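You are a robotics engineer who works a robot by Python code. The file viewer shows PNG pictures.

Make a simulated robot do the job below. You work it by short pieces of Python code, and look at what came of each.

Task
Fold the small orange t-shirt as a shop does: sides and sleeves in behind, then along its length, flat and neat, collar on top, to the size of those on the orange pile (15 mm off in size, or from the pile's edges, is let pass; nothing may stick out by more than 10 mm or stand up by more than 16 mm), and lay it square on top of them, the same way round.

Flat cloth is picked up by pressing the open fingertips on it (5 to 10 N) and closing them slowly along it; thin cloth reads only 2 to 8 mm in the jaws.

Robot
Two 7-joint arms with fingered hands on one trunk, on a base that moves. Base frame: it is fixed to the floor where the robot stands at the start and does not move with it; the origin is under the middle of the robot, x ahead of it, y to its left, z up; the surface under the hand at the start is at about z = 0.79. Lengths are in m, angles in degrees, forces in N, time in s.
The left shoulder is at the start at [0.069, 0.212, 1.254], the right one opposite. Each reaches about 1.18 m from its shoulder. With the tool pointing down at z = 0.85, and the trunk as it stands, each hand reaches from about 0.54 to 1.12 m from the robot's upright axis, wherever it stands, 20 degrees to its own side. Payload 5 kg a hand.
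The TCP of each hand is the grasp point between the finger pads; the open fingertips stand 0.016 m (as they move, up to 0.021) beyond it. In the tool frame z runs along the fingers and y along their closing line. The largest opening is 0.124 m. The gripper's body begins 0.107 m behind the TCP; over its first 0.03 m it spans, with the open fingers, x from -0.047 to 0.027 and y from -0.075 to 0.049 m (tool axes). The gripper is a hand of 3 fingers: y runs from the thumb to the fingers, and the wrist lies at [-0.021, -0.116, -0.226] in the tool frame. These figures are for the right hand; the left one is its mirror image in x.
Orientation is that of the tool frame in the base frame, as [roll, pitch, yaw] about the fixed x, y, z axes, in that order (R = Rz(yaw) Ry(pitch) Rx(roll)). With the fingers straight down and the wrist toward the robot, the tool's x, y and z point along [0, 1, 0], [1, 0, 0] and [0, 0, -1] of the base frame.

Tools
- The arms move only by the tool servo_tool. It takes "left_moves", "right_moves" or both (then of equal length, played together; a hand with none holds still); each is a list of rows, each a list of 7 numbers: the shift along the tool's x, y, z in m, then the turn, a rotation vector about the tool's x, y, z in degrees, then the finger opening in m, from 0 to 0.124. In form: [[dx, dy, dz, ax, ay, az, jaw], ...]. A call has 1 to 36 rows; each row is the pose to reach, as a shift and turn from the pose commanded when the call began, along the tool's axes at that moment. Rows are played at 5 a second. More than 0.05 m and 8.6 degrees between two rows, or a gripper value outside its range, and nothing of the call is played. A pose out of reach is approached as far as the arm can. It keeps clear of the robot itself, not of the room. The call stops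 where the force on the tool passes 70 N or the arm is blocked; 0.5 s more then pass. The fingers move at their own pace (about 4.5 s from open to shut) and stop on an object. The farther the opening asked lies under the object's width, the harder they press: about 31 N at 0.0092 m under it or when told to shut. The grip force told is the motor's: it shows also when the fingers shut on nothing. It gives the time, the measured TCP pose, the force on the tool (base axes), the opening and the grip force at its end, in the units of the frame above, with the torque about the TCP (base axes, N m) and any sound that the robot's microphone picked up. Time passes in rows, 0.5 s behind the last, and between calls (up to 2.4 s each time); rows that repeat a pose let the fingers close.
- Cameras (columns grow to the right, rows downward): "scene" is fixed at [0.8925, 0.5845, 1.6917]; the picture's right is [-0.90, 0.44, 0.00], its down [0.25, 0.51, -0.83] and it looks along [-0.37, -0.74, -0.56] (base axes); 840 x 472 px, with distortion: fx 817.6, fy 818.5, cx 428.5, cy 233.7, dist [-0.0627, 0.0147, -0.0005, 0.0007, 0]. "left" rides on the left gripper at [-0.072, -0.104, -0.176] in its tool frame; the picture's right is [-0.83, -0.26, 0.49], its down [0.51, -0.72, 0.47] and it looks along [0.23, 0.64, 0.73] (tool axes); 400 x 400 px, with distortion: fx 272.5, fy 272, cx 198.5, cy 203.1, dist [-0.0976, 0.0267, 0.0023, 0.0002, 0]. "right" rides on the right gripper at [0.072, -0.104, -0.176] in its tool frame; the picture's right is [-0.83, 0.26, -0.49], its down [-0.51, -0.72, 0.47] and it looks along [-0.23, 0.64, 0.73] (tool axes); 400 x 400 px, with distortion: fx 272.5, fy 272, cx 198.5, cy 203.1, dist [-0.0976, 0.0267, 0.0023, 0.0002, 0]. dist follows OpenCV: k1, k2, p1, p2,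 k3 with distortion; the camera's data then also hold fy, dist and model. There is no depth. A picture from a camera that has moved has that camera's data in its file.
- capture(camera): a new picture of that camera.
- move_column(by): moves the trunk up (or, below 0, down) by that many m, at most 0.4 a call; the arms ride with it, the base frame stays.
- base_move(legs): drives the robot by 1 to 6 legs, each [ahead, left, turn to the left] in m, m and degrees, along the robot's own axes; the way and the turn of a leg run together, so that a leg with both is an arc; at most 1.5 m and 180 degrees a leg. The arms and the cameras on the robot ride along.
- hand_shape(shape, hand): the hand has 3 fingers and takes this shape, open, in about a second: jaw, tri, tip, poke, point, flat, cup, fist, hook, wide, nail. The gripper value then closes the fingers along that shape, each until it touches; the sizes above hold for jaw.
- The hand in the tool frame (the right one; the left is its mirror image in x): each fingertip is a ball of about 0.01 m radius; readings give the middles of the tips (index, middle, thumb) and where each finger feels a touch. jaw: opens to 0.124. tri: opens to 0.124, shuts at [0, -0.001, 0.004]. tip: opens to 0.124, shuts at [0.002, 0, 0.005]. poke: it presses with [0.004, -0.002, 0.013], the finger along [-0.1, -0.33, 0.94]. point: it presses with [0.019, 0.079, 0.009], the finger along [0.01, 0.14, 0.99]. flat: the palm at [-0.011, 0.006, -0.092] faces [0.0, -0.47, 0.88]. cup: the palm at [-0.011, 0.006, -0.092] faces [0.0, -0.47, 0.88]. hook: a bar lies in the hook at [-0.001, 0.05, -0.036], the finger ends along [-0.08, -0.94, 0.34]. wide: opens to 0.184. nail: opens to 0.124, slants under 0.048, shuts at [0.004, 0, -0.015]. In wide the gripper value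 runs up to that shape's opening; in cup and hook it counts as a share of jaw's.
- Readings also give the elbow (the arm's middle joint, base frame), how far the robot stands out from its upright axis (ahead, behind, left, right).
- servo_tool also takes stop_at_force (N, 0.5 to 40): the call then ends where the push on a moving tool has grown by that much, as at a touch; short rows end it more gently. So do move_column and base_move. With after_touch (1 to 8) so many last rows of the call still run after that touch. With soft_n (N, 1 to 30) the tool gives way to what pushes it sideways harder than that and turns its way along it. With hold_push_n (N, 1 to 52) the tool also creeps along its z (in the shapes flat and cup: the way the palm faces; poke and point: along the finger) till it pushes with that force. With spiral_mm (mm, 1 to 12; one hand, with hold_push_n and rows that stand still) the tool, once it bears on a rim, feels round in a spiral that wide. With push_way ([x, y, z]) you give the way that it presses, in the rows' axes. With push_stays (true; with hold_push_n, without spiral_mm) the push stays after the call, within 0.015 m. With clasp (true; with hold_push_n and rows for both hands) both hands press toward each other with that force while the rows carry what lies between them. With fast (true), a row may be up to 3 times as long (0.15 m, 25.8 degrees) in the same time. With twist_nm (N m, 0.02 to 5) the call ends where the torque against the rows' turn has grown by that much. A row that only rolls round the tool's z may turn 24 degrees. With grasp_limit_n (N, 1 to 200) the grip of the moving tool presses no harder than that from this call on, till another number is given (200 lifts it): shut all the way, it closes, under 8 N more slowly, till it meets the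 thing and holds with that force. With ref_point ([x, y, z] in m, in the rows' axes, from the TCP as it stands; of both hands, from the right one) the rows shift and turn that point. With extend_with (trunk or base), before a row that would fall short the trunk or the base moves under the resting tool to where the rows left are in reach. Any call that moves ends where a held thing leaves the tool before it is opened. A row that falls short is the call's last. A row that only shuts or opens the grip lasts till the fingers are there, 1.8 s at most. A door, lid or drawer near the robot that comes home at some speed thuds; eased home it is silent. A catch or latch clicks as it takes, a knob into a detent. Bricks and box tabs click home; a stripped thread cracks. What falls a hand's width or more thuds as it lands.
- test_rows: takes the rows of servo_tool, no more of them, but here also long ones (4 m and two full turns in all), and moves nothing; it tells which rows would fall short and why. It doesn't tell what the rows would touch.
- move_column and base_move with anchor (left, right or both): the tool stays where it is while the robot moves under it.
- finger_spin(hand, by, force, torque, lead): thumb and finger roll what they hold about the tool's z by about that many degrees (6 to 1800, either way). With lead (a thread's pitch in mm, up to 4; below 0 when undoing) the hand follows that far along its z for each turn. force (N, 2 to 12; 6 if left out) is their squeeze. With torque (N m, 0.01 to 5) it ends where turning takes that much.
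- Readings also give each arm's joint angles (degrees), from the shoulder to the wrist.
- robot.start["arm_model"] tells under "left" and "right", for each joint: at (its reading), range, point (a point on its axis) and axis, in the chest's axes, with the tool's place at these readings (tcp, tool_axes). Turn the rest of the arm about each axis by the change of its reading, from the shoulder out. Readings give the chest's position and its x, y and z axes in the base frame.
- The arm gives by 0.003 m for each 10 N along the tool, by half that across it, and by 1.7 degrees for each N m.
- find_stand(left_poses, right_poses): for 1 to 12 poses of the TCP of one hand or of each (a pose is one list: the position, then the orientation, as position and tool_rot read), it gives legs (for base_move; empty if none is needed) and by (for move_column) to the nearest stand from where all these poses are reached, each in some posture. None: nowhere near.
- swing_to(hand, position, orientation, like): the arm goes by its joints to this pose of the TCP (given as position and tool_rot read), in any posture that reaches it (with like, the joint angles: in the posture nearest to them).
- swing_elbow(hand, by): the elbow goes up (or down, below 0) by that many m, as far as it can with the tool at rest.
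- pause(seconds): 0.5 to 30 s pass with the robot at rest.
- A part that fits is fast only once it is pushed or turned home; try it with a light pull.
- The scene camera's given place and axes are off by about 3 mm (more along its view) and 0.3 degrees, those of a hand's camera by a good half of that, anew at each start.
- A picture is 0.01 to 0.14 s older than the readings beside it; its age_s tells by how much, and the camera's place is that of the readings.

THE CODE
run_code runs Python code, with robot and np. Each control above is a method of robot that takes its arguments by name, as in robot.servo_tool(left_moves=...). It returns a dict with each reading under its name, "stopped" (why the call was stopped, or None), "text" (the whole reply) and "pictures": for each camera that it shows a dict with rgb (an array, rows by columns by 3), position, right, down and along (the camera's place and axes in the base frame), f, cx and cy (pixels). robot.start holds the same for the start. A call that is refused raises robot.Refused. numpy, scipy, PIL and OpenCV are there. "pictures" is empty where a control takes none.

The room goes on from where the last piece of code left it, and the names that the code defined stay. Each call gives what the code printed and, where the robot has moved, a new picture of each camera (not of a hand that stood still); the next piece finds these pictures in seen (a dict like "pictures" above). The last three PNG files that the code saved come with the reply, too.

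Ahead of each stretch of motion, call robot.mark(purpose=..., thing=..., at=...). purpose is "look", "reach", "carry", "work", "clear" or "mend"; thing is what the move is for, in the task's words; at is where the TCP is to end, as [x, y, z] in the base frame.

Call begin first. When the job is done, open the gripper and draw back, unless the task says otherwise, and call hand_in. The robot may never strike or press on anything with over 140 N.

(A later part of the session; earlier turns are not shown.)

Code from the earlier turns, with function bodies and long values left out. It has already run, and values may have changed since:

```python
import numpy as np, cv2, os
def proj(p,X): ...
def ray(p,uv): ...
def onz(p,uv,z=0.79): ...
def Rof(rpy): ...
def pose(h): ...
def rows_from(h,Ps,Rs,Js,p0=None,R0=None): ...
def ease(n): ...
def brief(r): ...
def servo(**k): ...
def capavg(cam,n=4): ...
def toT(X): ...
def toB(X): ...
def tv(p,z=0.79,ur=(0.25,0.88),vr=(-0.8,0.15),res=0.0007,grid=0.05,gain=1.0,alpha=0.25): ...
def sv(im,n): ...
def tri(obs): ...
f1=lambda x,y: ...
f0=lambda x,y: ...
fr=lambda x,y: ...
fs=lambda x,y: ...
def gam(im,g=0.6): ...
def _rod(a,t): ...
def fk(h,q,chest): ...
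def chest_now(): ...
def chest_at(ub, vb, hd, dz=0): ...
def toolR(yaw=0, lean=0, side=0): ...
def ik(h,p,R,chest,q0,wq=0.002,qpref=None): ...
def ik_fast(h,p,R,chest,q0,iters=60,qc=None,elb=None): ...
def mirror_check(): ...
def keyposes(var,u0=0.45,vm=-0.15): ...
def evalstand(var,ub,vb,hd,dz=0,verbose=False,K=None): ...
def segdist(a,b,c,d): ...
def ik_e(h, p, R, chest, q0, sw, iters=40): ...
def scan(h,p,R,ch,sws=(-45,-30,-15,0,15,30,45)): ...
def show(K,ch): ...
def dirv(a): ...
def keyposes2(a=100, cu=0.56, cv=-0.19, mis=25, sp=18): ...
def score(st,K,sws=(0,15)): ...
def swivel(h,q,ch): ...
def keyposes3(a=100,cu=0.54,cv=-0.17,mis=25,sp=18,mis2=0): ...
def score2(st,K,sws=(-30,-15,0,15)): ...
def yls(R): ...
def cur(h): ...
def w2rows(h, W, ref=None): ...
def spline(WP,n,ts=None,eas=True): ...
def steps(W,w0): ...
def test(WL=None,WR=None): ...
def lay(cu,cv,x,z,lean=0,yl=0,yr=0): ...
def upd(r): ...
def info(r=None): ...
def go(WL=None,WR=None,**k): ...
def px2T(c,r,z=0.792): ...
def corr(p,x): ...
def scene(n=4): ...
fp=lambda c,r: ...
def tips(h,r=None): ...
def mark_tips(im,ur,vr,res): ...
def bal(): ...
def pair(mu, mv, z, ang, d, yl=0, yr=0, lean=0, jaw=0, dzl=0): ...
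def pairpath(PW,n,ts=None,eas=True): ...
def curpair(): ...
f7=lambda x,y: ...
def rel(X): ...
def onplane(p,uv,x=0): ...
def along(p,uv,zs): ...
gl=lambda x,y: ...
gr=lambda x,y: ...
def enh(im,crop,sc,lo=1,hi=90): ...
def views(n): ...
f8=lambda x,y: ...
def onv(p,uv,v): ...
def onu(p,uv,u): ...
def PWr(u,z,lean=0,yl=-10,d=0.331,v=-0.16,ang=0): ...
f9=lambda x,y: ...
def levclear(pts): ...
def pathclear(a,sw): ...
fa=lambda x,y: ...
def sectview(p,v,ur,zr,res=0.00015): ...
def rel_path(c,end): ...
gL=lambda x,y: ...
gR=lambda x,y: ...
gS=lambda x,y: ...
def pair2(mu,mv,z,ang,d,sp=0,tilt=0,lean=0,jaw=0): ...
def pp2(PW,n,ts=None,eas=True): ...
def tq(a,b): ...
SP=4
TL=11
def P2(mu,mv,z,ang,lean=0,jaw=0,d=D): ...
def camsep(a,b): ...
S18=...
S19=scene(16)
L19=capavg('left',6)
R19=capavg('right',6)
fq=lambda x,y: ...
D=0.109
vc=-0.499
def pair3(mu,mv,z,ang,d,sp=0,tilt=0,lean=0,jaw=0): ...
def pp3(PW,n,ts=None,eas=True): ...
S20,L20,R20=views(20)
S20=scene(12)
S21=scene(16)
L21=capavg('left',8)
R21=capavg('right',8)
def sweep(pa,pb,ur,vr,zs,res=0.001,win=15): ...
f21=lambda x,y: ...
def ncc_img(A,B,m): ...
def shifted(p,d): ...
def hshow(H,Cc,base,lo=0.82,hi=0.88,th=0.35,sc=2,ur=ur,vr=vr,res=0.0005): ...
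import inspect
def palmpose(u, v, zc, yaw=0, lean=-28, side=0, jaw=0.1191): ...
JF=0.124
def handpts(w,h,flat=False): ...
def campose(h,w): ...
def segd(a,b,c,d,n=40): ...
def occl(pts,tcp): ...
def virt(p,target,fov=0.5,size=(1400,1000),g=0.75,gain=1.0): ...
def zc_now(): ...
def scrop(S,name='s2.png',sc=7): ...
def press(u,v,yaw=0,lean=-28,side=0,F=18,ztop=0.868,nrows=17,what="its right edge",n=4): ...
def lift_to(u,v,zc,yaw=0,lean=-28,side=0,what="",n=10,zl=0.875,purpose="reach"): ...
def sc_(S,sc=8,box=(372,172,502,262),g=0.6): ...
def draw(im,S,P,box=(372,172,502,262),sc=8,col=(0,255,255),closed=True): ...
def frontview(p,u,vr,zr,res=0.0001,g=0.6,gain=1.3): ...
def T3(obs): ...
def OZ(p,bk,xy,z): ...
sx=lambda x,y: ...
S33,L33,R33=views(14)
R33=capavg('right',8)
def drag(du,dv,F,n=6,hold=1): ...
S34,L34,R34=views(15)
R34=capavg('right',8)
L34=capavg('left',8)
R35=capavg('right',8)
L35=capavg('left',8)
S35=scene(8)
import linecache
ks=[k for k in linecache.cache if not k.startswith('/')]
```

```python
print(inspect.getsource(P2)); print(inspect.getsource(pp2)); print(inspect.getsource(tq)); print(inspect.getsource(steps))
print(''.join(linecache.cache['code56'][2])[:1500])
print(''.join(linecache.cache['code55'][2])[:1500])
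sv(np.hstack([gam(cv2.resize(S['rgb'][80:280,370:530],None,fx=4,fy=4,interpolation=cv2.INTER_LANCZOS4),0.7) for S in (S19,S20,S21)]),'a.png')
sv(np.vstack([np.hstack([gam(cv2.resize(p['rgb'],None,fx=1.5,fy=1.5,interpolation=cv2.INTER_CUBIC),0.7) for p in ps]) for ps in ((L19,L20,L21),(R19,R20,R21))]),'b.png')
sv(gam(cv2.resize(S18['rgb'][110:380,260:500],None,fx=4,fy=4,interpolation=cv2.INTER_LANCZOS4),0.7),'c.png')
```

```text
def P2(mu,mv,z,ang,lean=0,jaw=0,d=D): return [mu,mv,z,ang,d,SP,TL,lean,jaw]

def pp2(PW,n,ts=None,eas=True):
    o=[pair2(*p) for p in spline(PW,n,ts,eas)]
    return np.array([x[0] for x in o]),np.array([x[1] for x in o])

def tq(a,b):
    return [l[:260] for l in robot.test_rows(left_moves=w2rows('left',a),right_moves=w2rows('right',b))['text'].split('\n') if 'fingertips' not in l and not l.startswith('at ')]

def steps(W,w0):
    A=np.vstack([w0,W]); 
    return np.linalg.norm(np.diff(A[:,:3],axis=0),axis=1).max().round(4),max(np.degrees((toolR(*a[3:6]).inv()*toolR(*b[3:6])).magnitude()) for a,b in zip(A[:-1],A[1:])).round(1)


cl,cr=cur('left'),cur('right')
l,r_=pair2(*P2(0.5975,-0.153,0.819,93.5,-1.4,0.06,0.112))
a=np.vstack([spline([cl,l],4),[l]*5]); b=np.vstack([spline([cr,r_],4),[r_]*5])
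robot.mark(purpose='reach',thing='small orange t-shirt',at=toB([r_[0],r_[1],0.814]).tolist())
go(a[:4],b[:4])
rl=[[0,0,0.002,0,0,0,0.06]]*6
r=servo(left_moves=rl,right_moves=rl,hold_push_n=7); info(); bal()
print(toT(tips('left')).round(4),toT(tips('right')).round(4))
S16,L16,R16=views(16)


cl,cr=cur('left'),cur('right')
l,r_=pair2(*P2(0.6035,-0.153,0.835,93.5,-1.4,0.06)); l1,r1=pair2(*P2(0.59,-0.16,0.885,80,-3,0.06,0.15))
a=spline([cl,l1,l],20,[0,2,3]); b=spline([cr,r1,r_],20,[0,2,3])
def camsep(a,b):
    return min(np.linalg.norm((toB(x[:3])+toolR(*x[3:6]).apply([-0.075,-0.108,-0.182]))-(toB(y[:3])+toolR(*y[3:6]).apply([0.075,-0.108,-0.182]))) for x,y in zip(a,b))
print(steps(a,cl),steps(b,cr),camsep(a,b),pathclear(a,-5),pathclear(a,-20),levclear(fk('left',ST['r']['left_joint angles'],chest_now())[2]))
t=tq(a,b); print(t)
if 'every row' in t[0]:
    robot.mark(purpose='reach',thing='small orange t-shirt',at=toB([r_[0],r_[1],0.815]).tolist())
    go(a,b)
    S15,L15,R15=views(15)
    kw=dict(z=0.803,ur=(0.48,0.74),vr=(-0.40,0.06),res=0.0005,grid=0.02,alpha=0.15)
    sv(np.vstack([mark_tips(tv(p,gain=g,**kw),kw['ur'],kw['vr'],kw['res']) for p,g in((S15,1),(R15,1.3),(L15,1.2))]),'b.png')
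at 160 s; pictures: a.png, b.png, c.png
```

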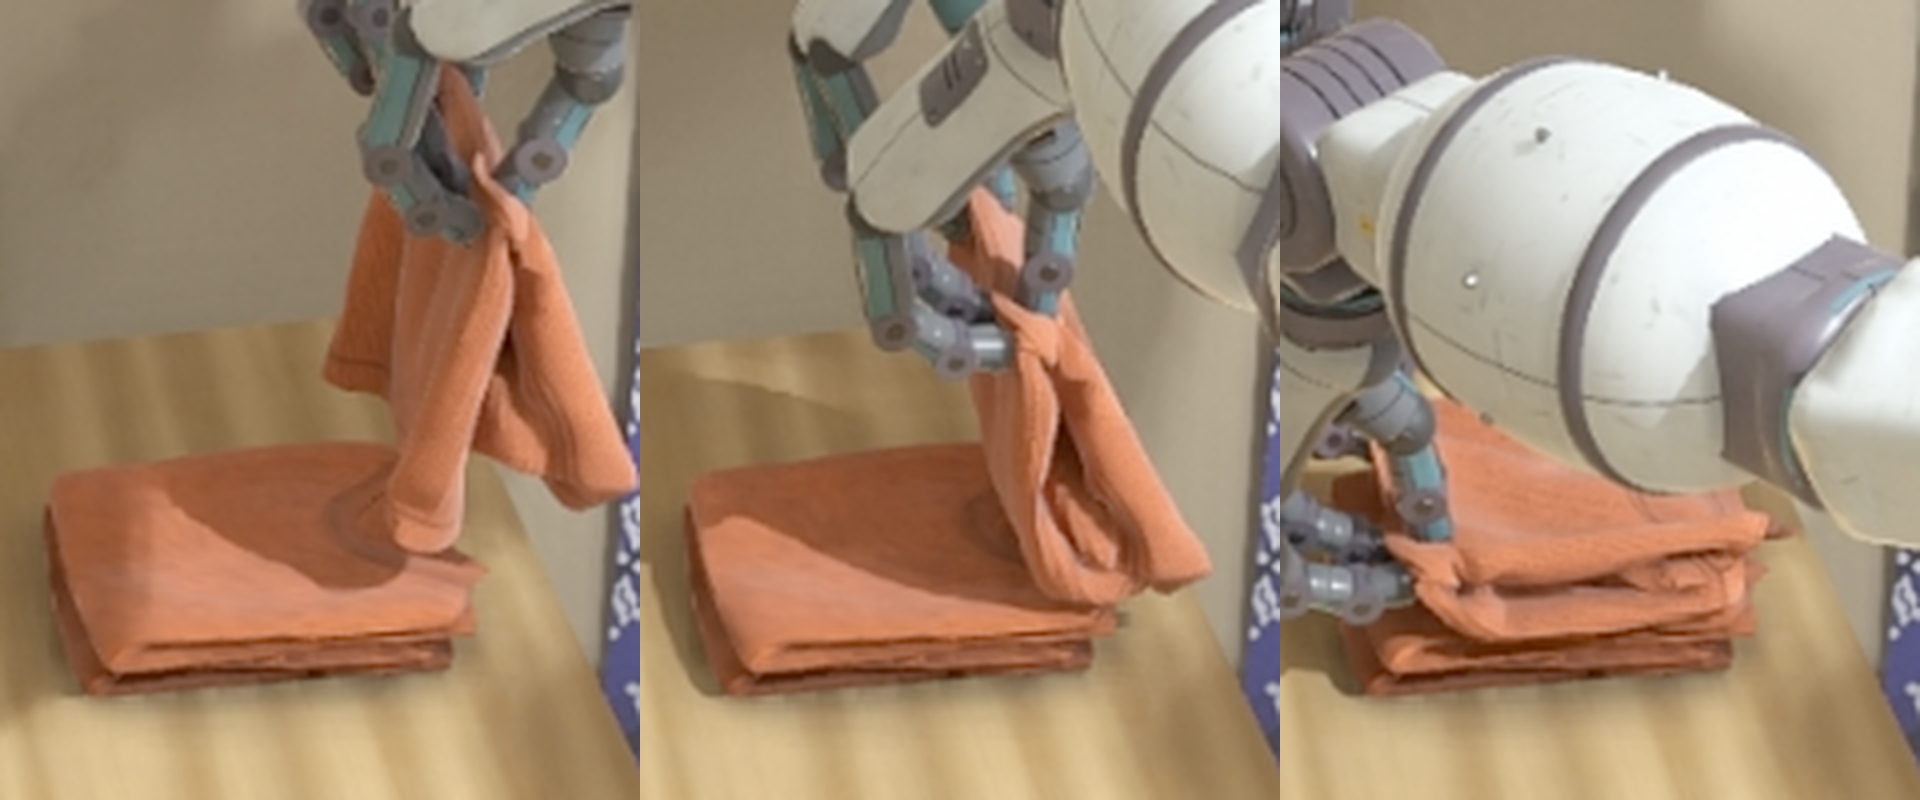

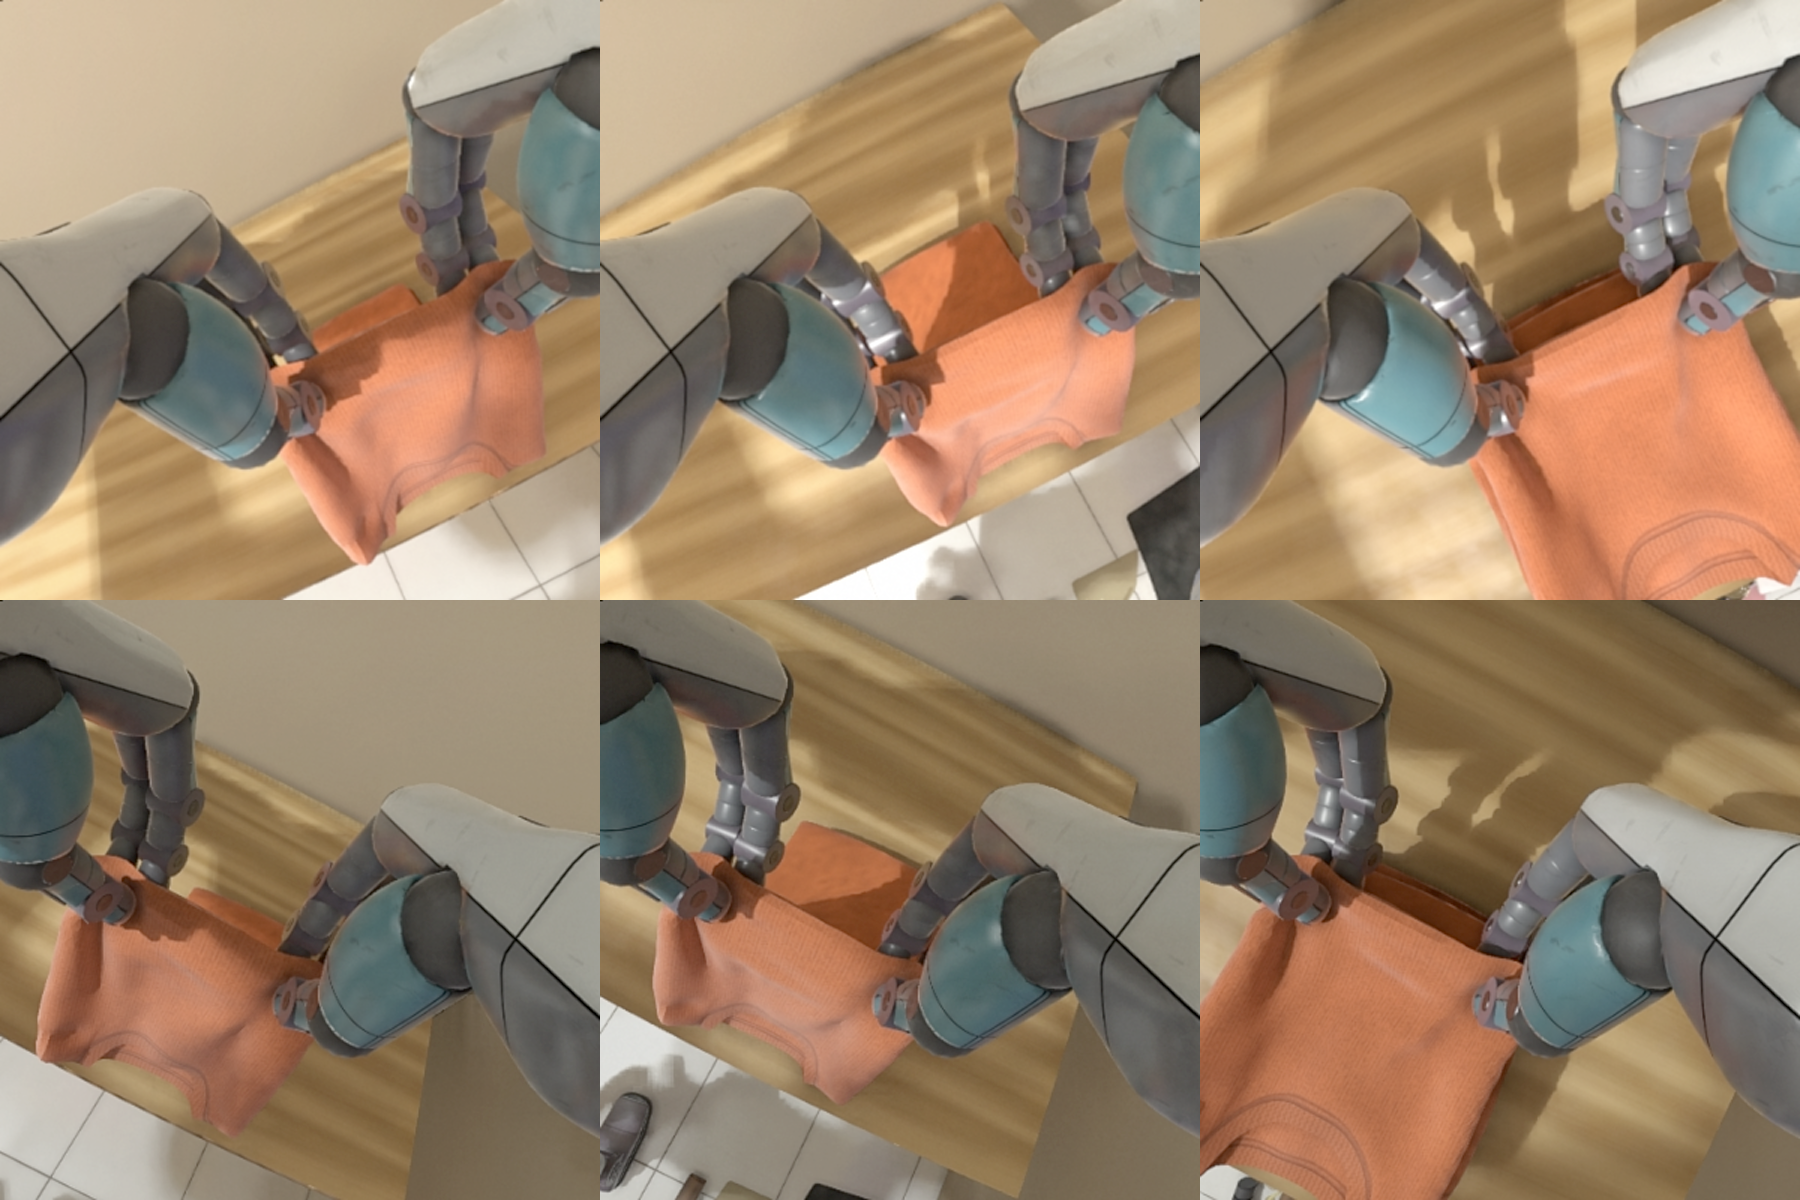

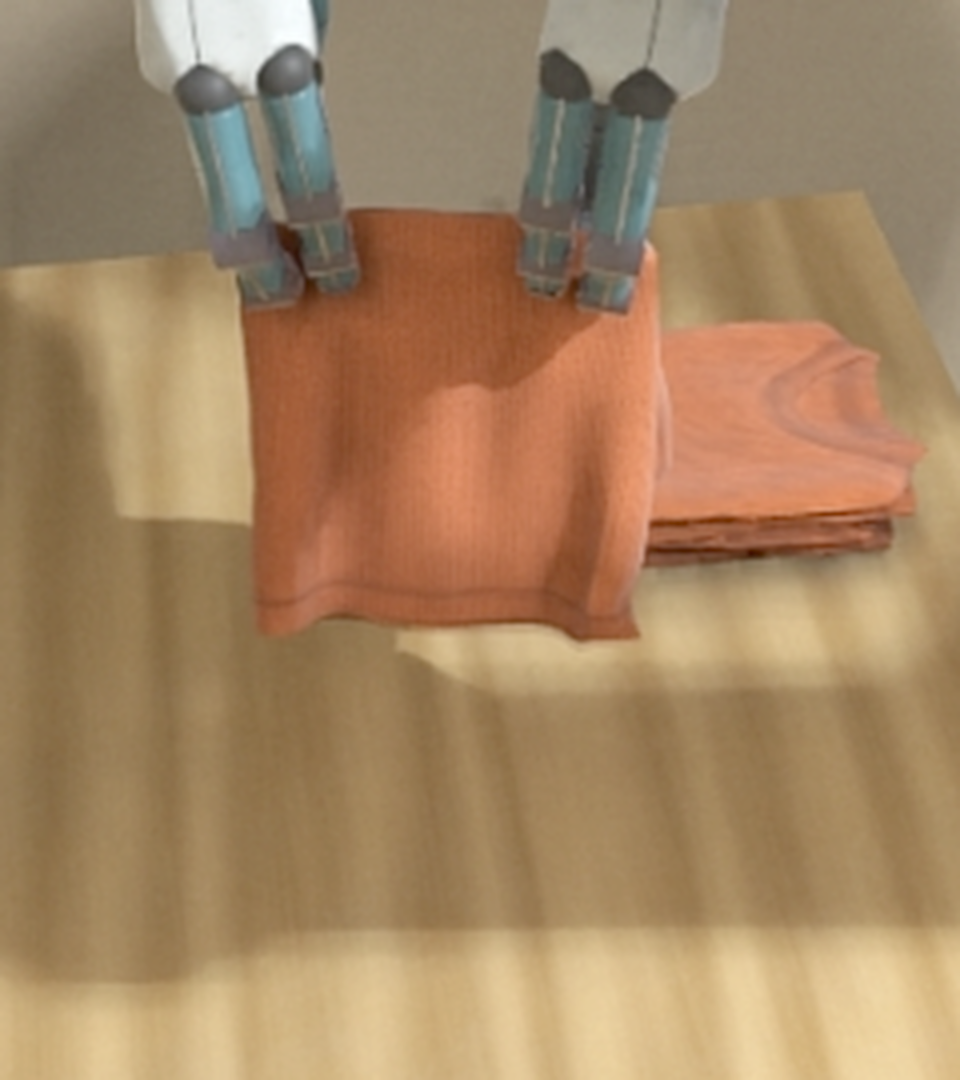

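```python
a=cur('right'); a[6]=JF
z=zc_now()
WP=[a,palmpose(z[0],z[1],0.862,-15,jaw=JF),palmpose(0.421,-0.645,0.872,-12.5,jaw=JF),palmpose(0.42,-0.670,0.845,-10,jaw=JF),palmpose(0.42,-0.670,0.800,-10,jaw=JF)]
W=spline(WP,15,[0,1,2,3,4.5]); t=test(WR=list(W)+[palmpose(0.42,-0.638,0.80,-10,jaw=JF)])
if t.startswith('every'):
    robot.mark(purpose="mend", thing="orange pile: push it back square to its place", at=toB(palmpose(0.42,-0.64,0.80,-10)[:3]).tolist())
    r=servo(right_moves=w2rows('right',W)); print(r['stopped'],zc_now().round(4),r['right_force'],r['right_ft_torque'])
S36,L36,R36=views(17); R36=capavg('right',8); L36=capavg('left',8); S36=scene(8)
sv(np.hstack([sc_(S35,7),sc_(S36,7)]),'a.png')
im,bk36,fw36=virt(R36,[0.40,-0.58,0.815],0.9,gain=1.6); sv(im,'v.png')
```

```text
every row is in reach
right fingertips at the last pose, as now bent (base frame): [[0.361, -0.758, 0.812], [0.36, -0.792, 0.813], [0.324, -0.704, 0.814]]
None [ 0.4199 -0.6691  0.7992] [-0.4, -0.6, -0.1] [0.07, -0.05, 0.12]
at 163 s; pictures: scene, right, h.png, a.png, v.png
```

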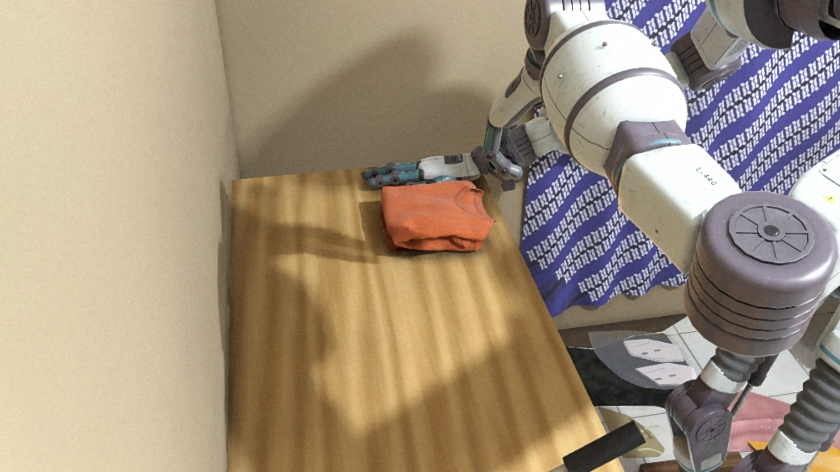

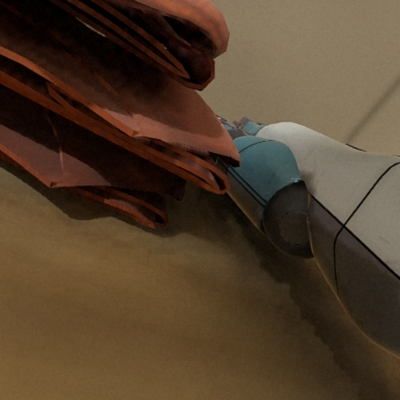

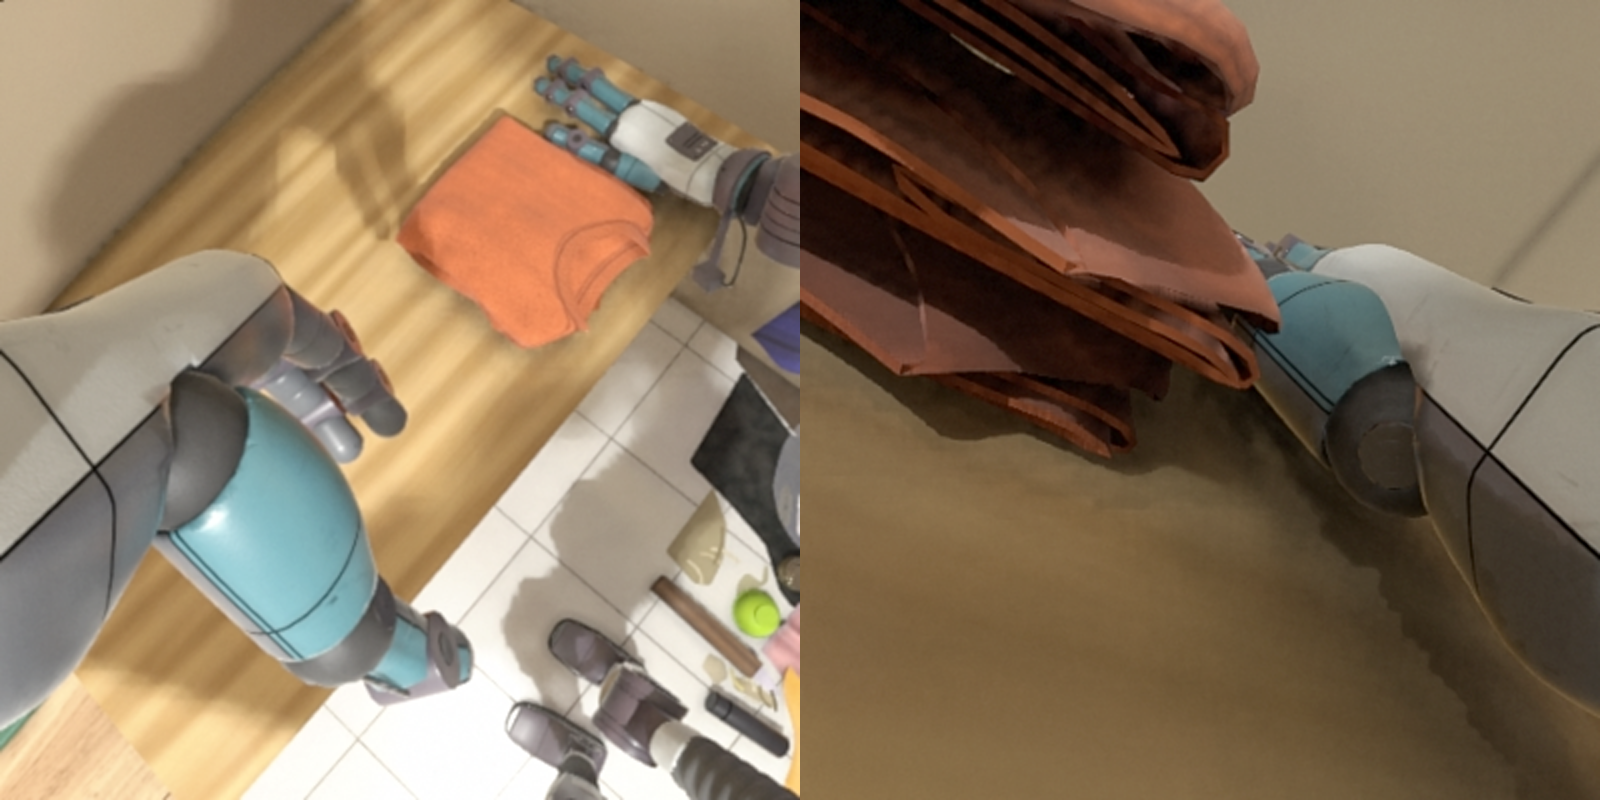

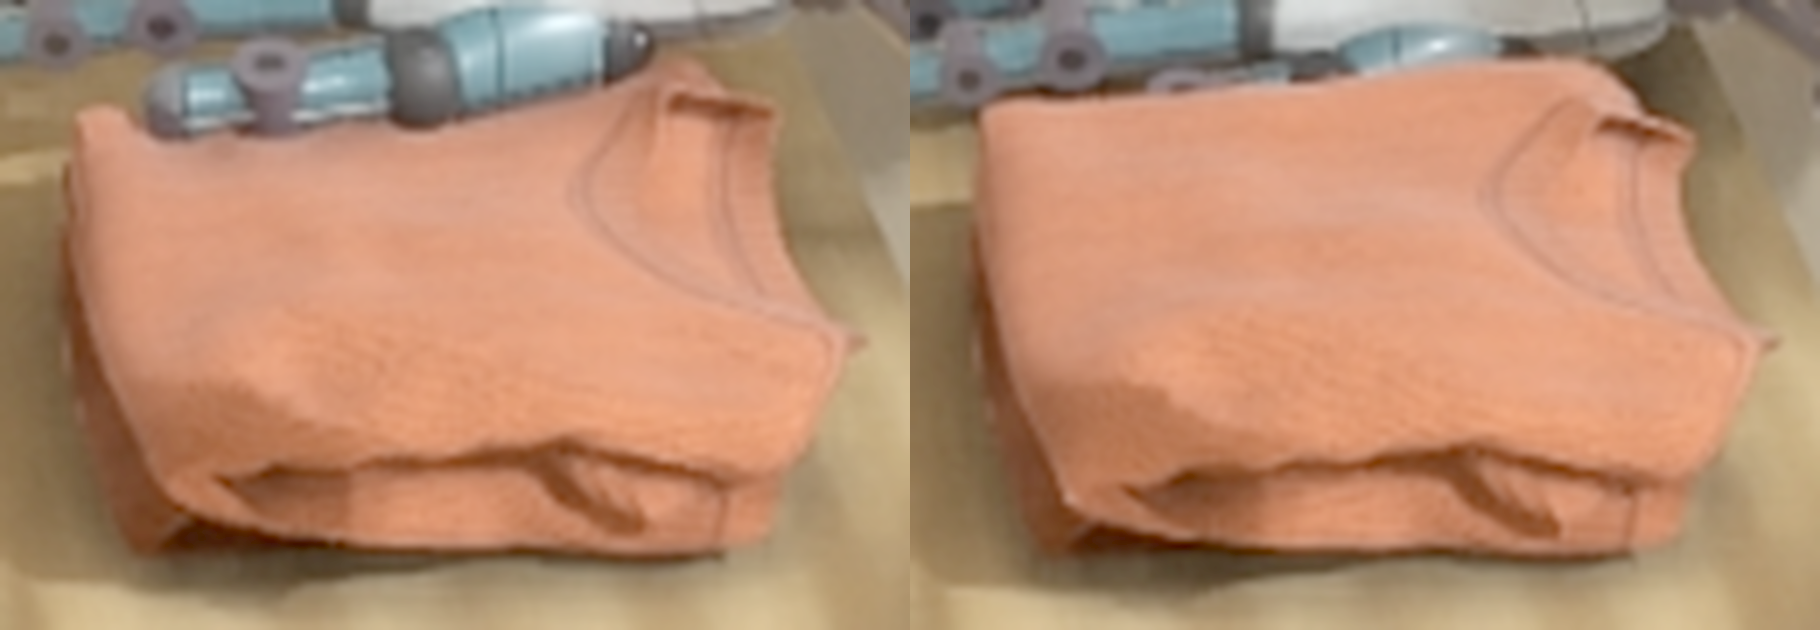

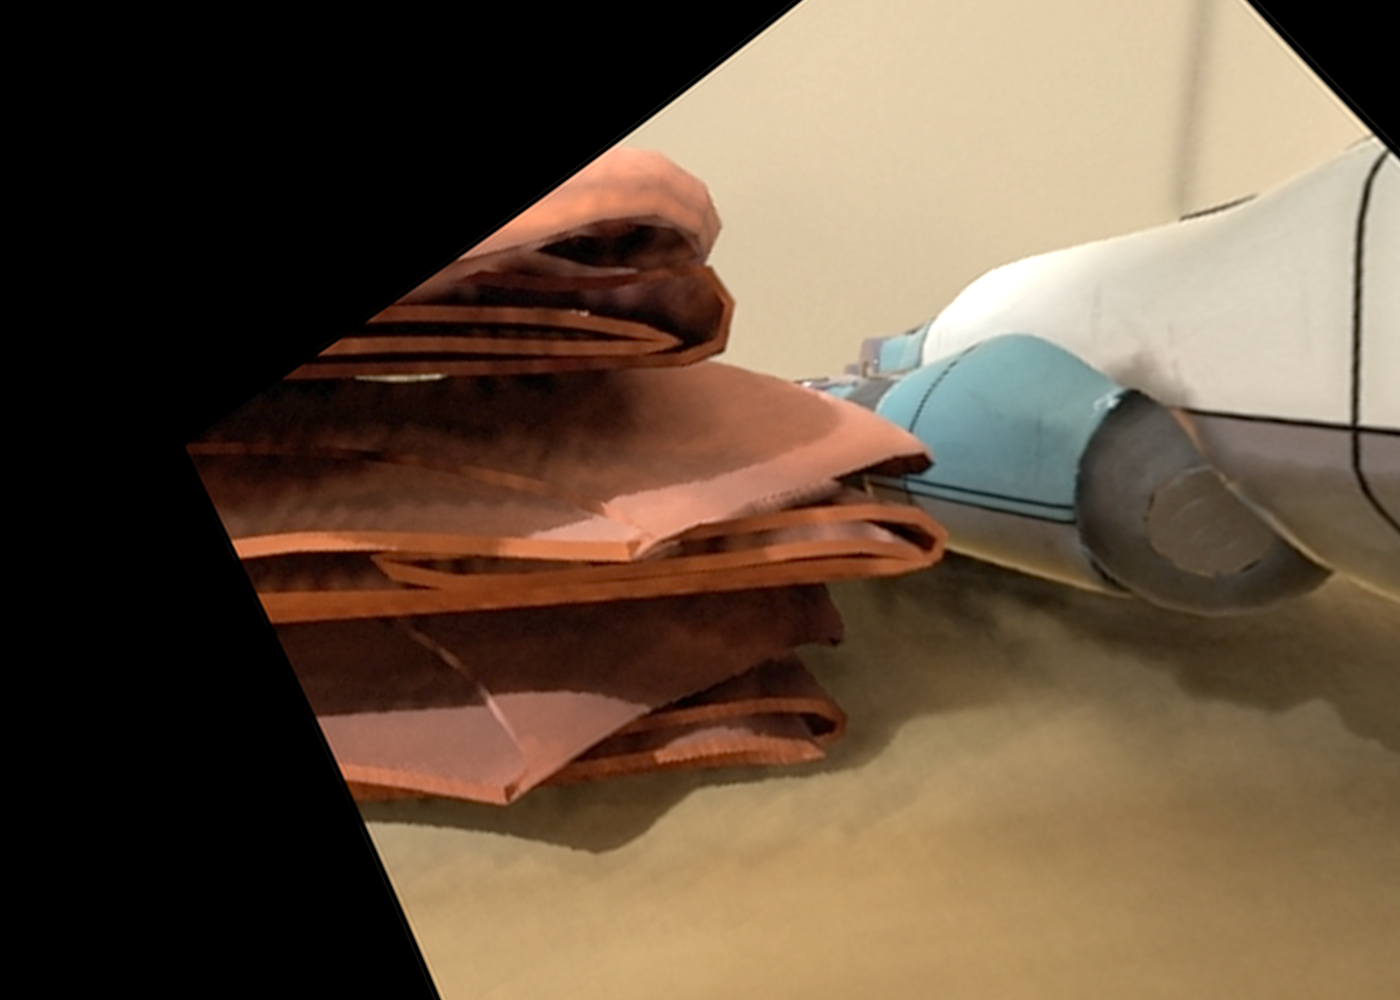

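```python
sv(frontview(R36,0.372,(-0.625,-0.55),(0.785,0.87),0.0001,gain=1.6),'b.png')
a=cur('right'); a[6]=JF
W=spline([a,palmpose(0.42,-0.640,0.800,-10,jaw=JF)],9)
r=servo(right_moves=w2rows('right',W),stop_at_force=6); print(r['stopped'],zc_now().round(4),r['right_force'],r['right_ft_torque'])
S37,L37,R37=views(18); R37=capavg('right',8); L37=capavg('left',8); S37=scene(8)
sv(np.hstack([sc_(S36,7),sc_(S37,7)]),'a.png')
sv(np.hstack([frontview(p,0.372,(-0.625,-0.53),(0.785,0.87),0.00011,gain=1.6) for p in (R36,R37)]),'b.png')
```

```text
None [ 0.4193 -0.6405  0.7998] [-0.4, -1.6, 0.6] [0.2, -0.05, 0.15]
at 166 s; pictures: scene, right, h.png, a.png, b.png
```

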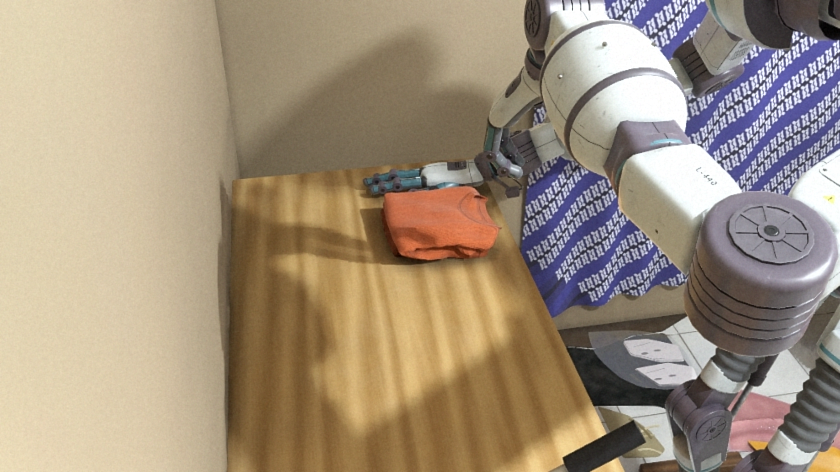

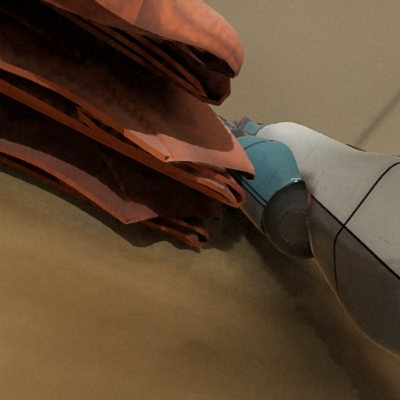

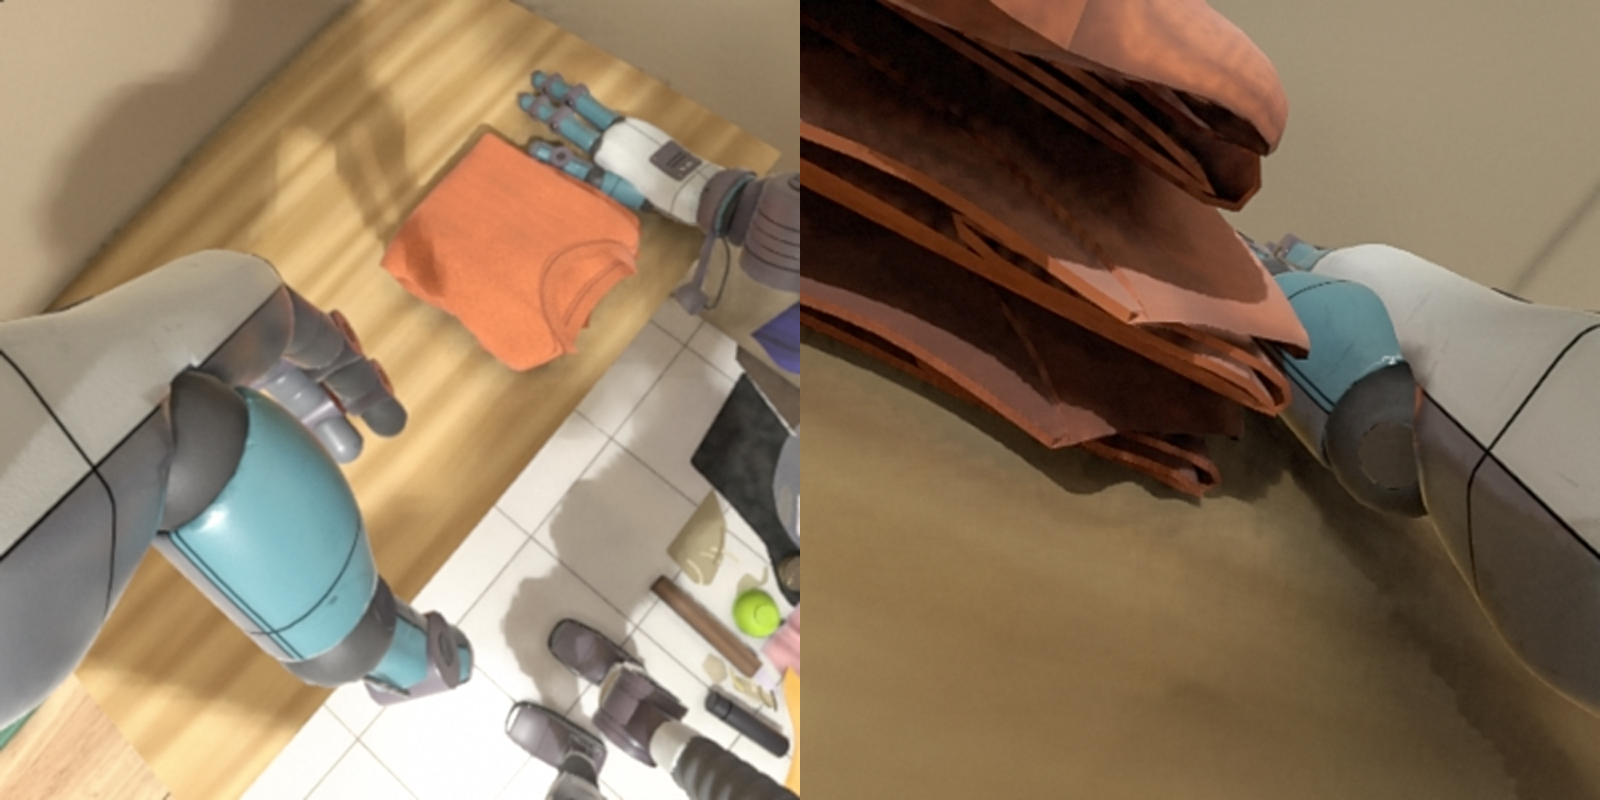

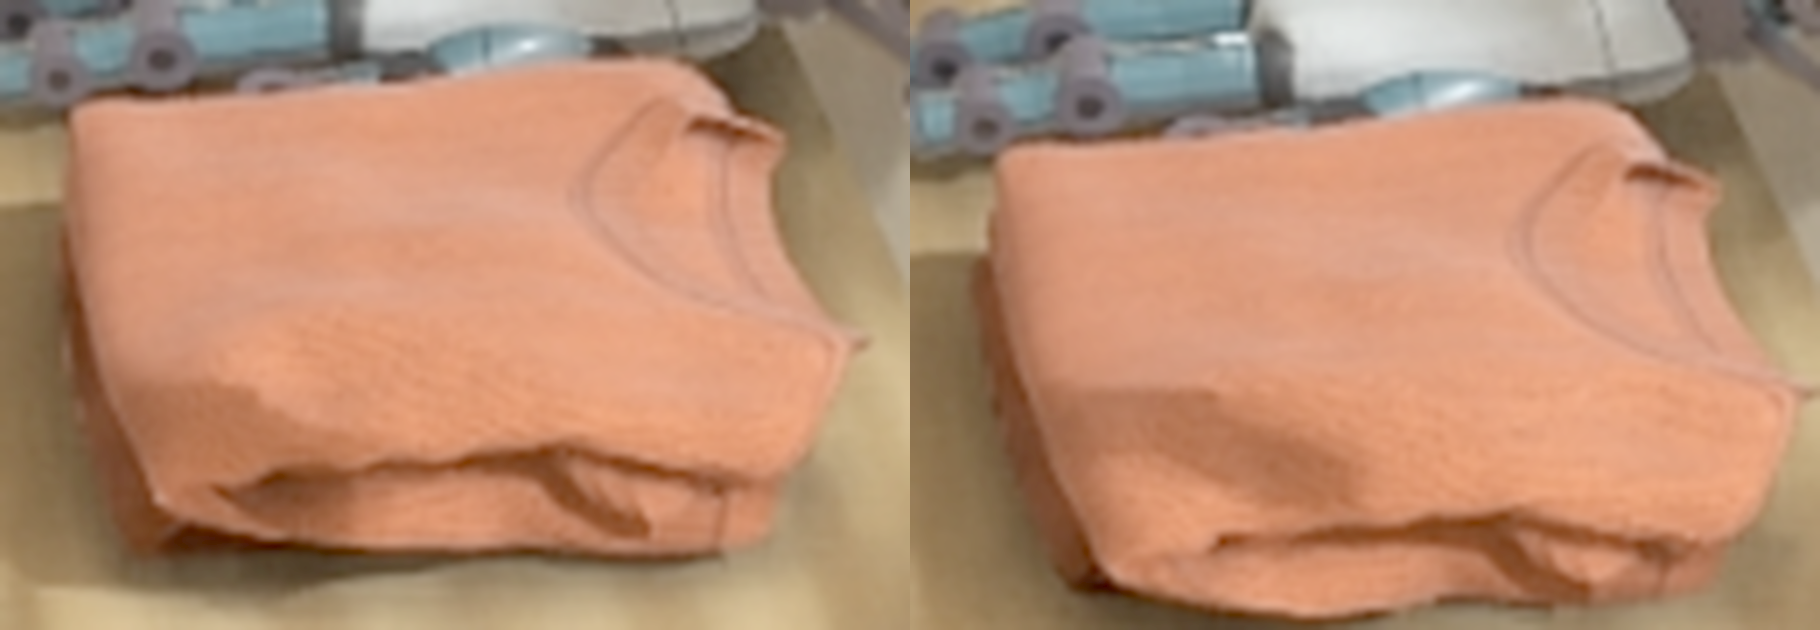

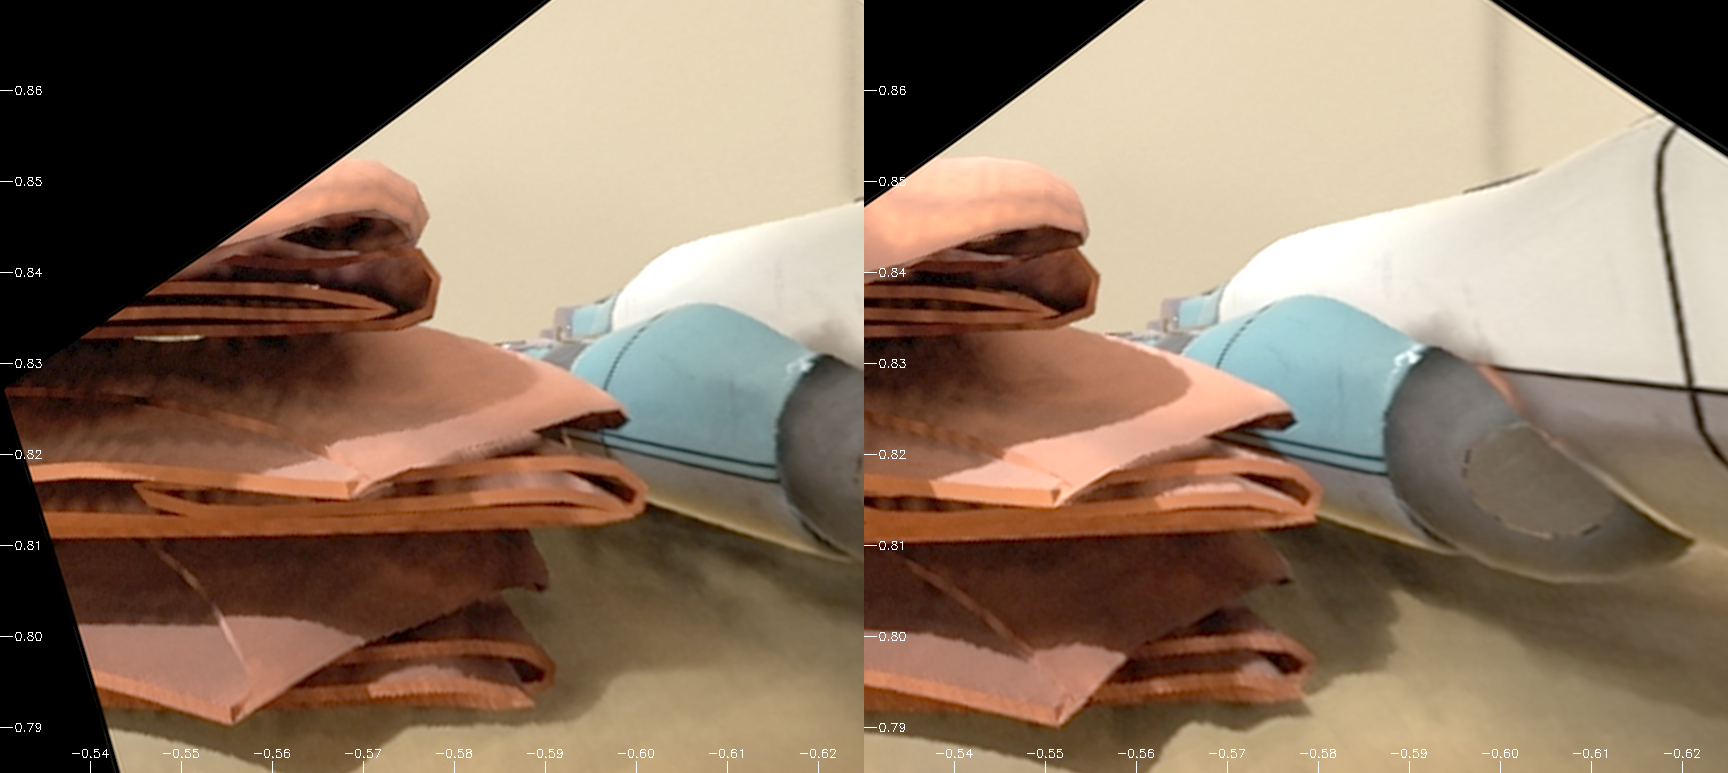

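```python
imL,bkL,fwL=virt(L37,[0.45,-0.48,0.84],0.26,size=(900,850),g=1.0)
imS,bkS,fwS=virt(S37,[0.45,-0.48,0.835],0.085,size=(1000,850),g=0.7)
sv(np.hstack([imL,imS]),'a.png')
print(SP,TL,D,vc)
for tl in (12,15):
  for d in (0.105,0.11):
    l,r_=pair3(0.53,-0.4925,0.85,0,d,SP,tl,19,0.045); print(tl,d,camsep([l],[r_]))
for mv,lean,mu,z in [(-0.4925,19,0.54,0.845),(-0.519,19,0.53,0.86),(-0.519,30,0.53,0.86),(-0.519,35,0.53,0.86),(-0.519,10,0.36,1.0)]:
  for tl in (12,17):
    l,r_=pair3(mu,mv,z,0,0.105,SP,tl,lean,0.0)
    o=[]
    for sw in (-25,-15,0):
        q,err,mg,pts=ik_e('left',toB(l[:3]),toolR(*l[3:6]),chest_now(),[87.6,-12.3,-87.0,71.6,53.6,-73.5,75.3],sw); o.append((round(mg.min()),int(mg.argmin())+1,round(err,4)))
    print(mv,lean,tl,o)
```

```text
4 11 0.109 -0.499
12 0.105 0.04919816911116525
12 0.11 0.05419816911116508
15 0.105 0.06951210766994123
15 0.11 0.07451210766994107
-0.4925 19 12 [(8, 2, np.float64(0.0)), (8, 2, np.float64(0.0)), (7, 2, np.float64(0.0))]
-0.4925 19 17 [(11, 2, np.float64(0.0)), (11, 2, np.float64(0.0)), (9, 2, np.float64(0.0))]
-0.519 19 12 [(6, 2, np.float64(0.0)), (6, 2, np.float64(0.0)), (5, 2, np.float64(0.0))]
-0.519 19 17 [(8, 2, np.float64(0.0)), (8, 2, np.float64(0.0)), (7, 2, np.float64(0.0))]
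-0.519 30 12 [(2, 2, np.float64(0.0)), (2, 2, np.float64(0.0)), (1, 2, np.float64(0.0))]
-0.519 30 17 [(5, 2, np.float64(0.0)), (5, 2, np.float64(0.0)), (4, 2, np.float64(0.0))]
-0.519 35 12 [(0, 2, np.float64(0.0)), (0, 2, np.float64(0.0)), (-1, 2, np.float64(0.0))]
-0.519 35 17 [(3, 2, np.float64(0.0)), (3, 2, np.float64(0.0)), (2, 2, np.float64(0.0))]
-0.519 10 12 [(10, 2, np.float64(0.0)), (10, 2, np.float64(0.0001)), (9, 2, np.float64(0.0))]
-0.519 10 17 [(12, 2, np.float64(0.0)), (13, 2, np.float64(0.0001)), (11, 2, np.float64(0.0))]
at 166 s; pictures: a.png
```

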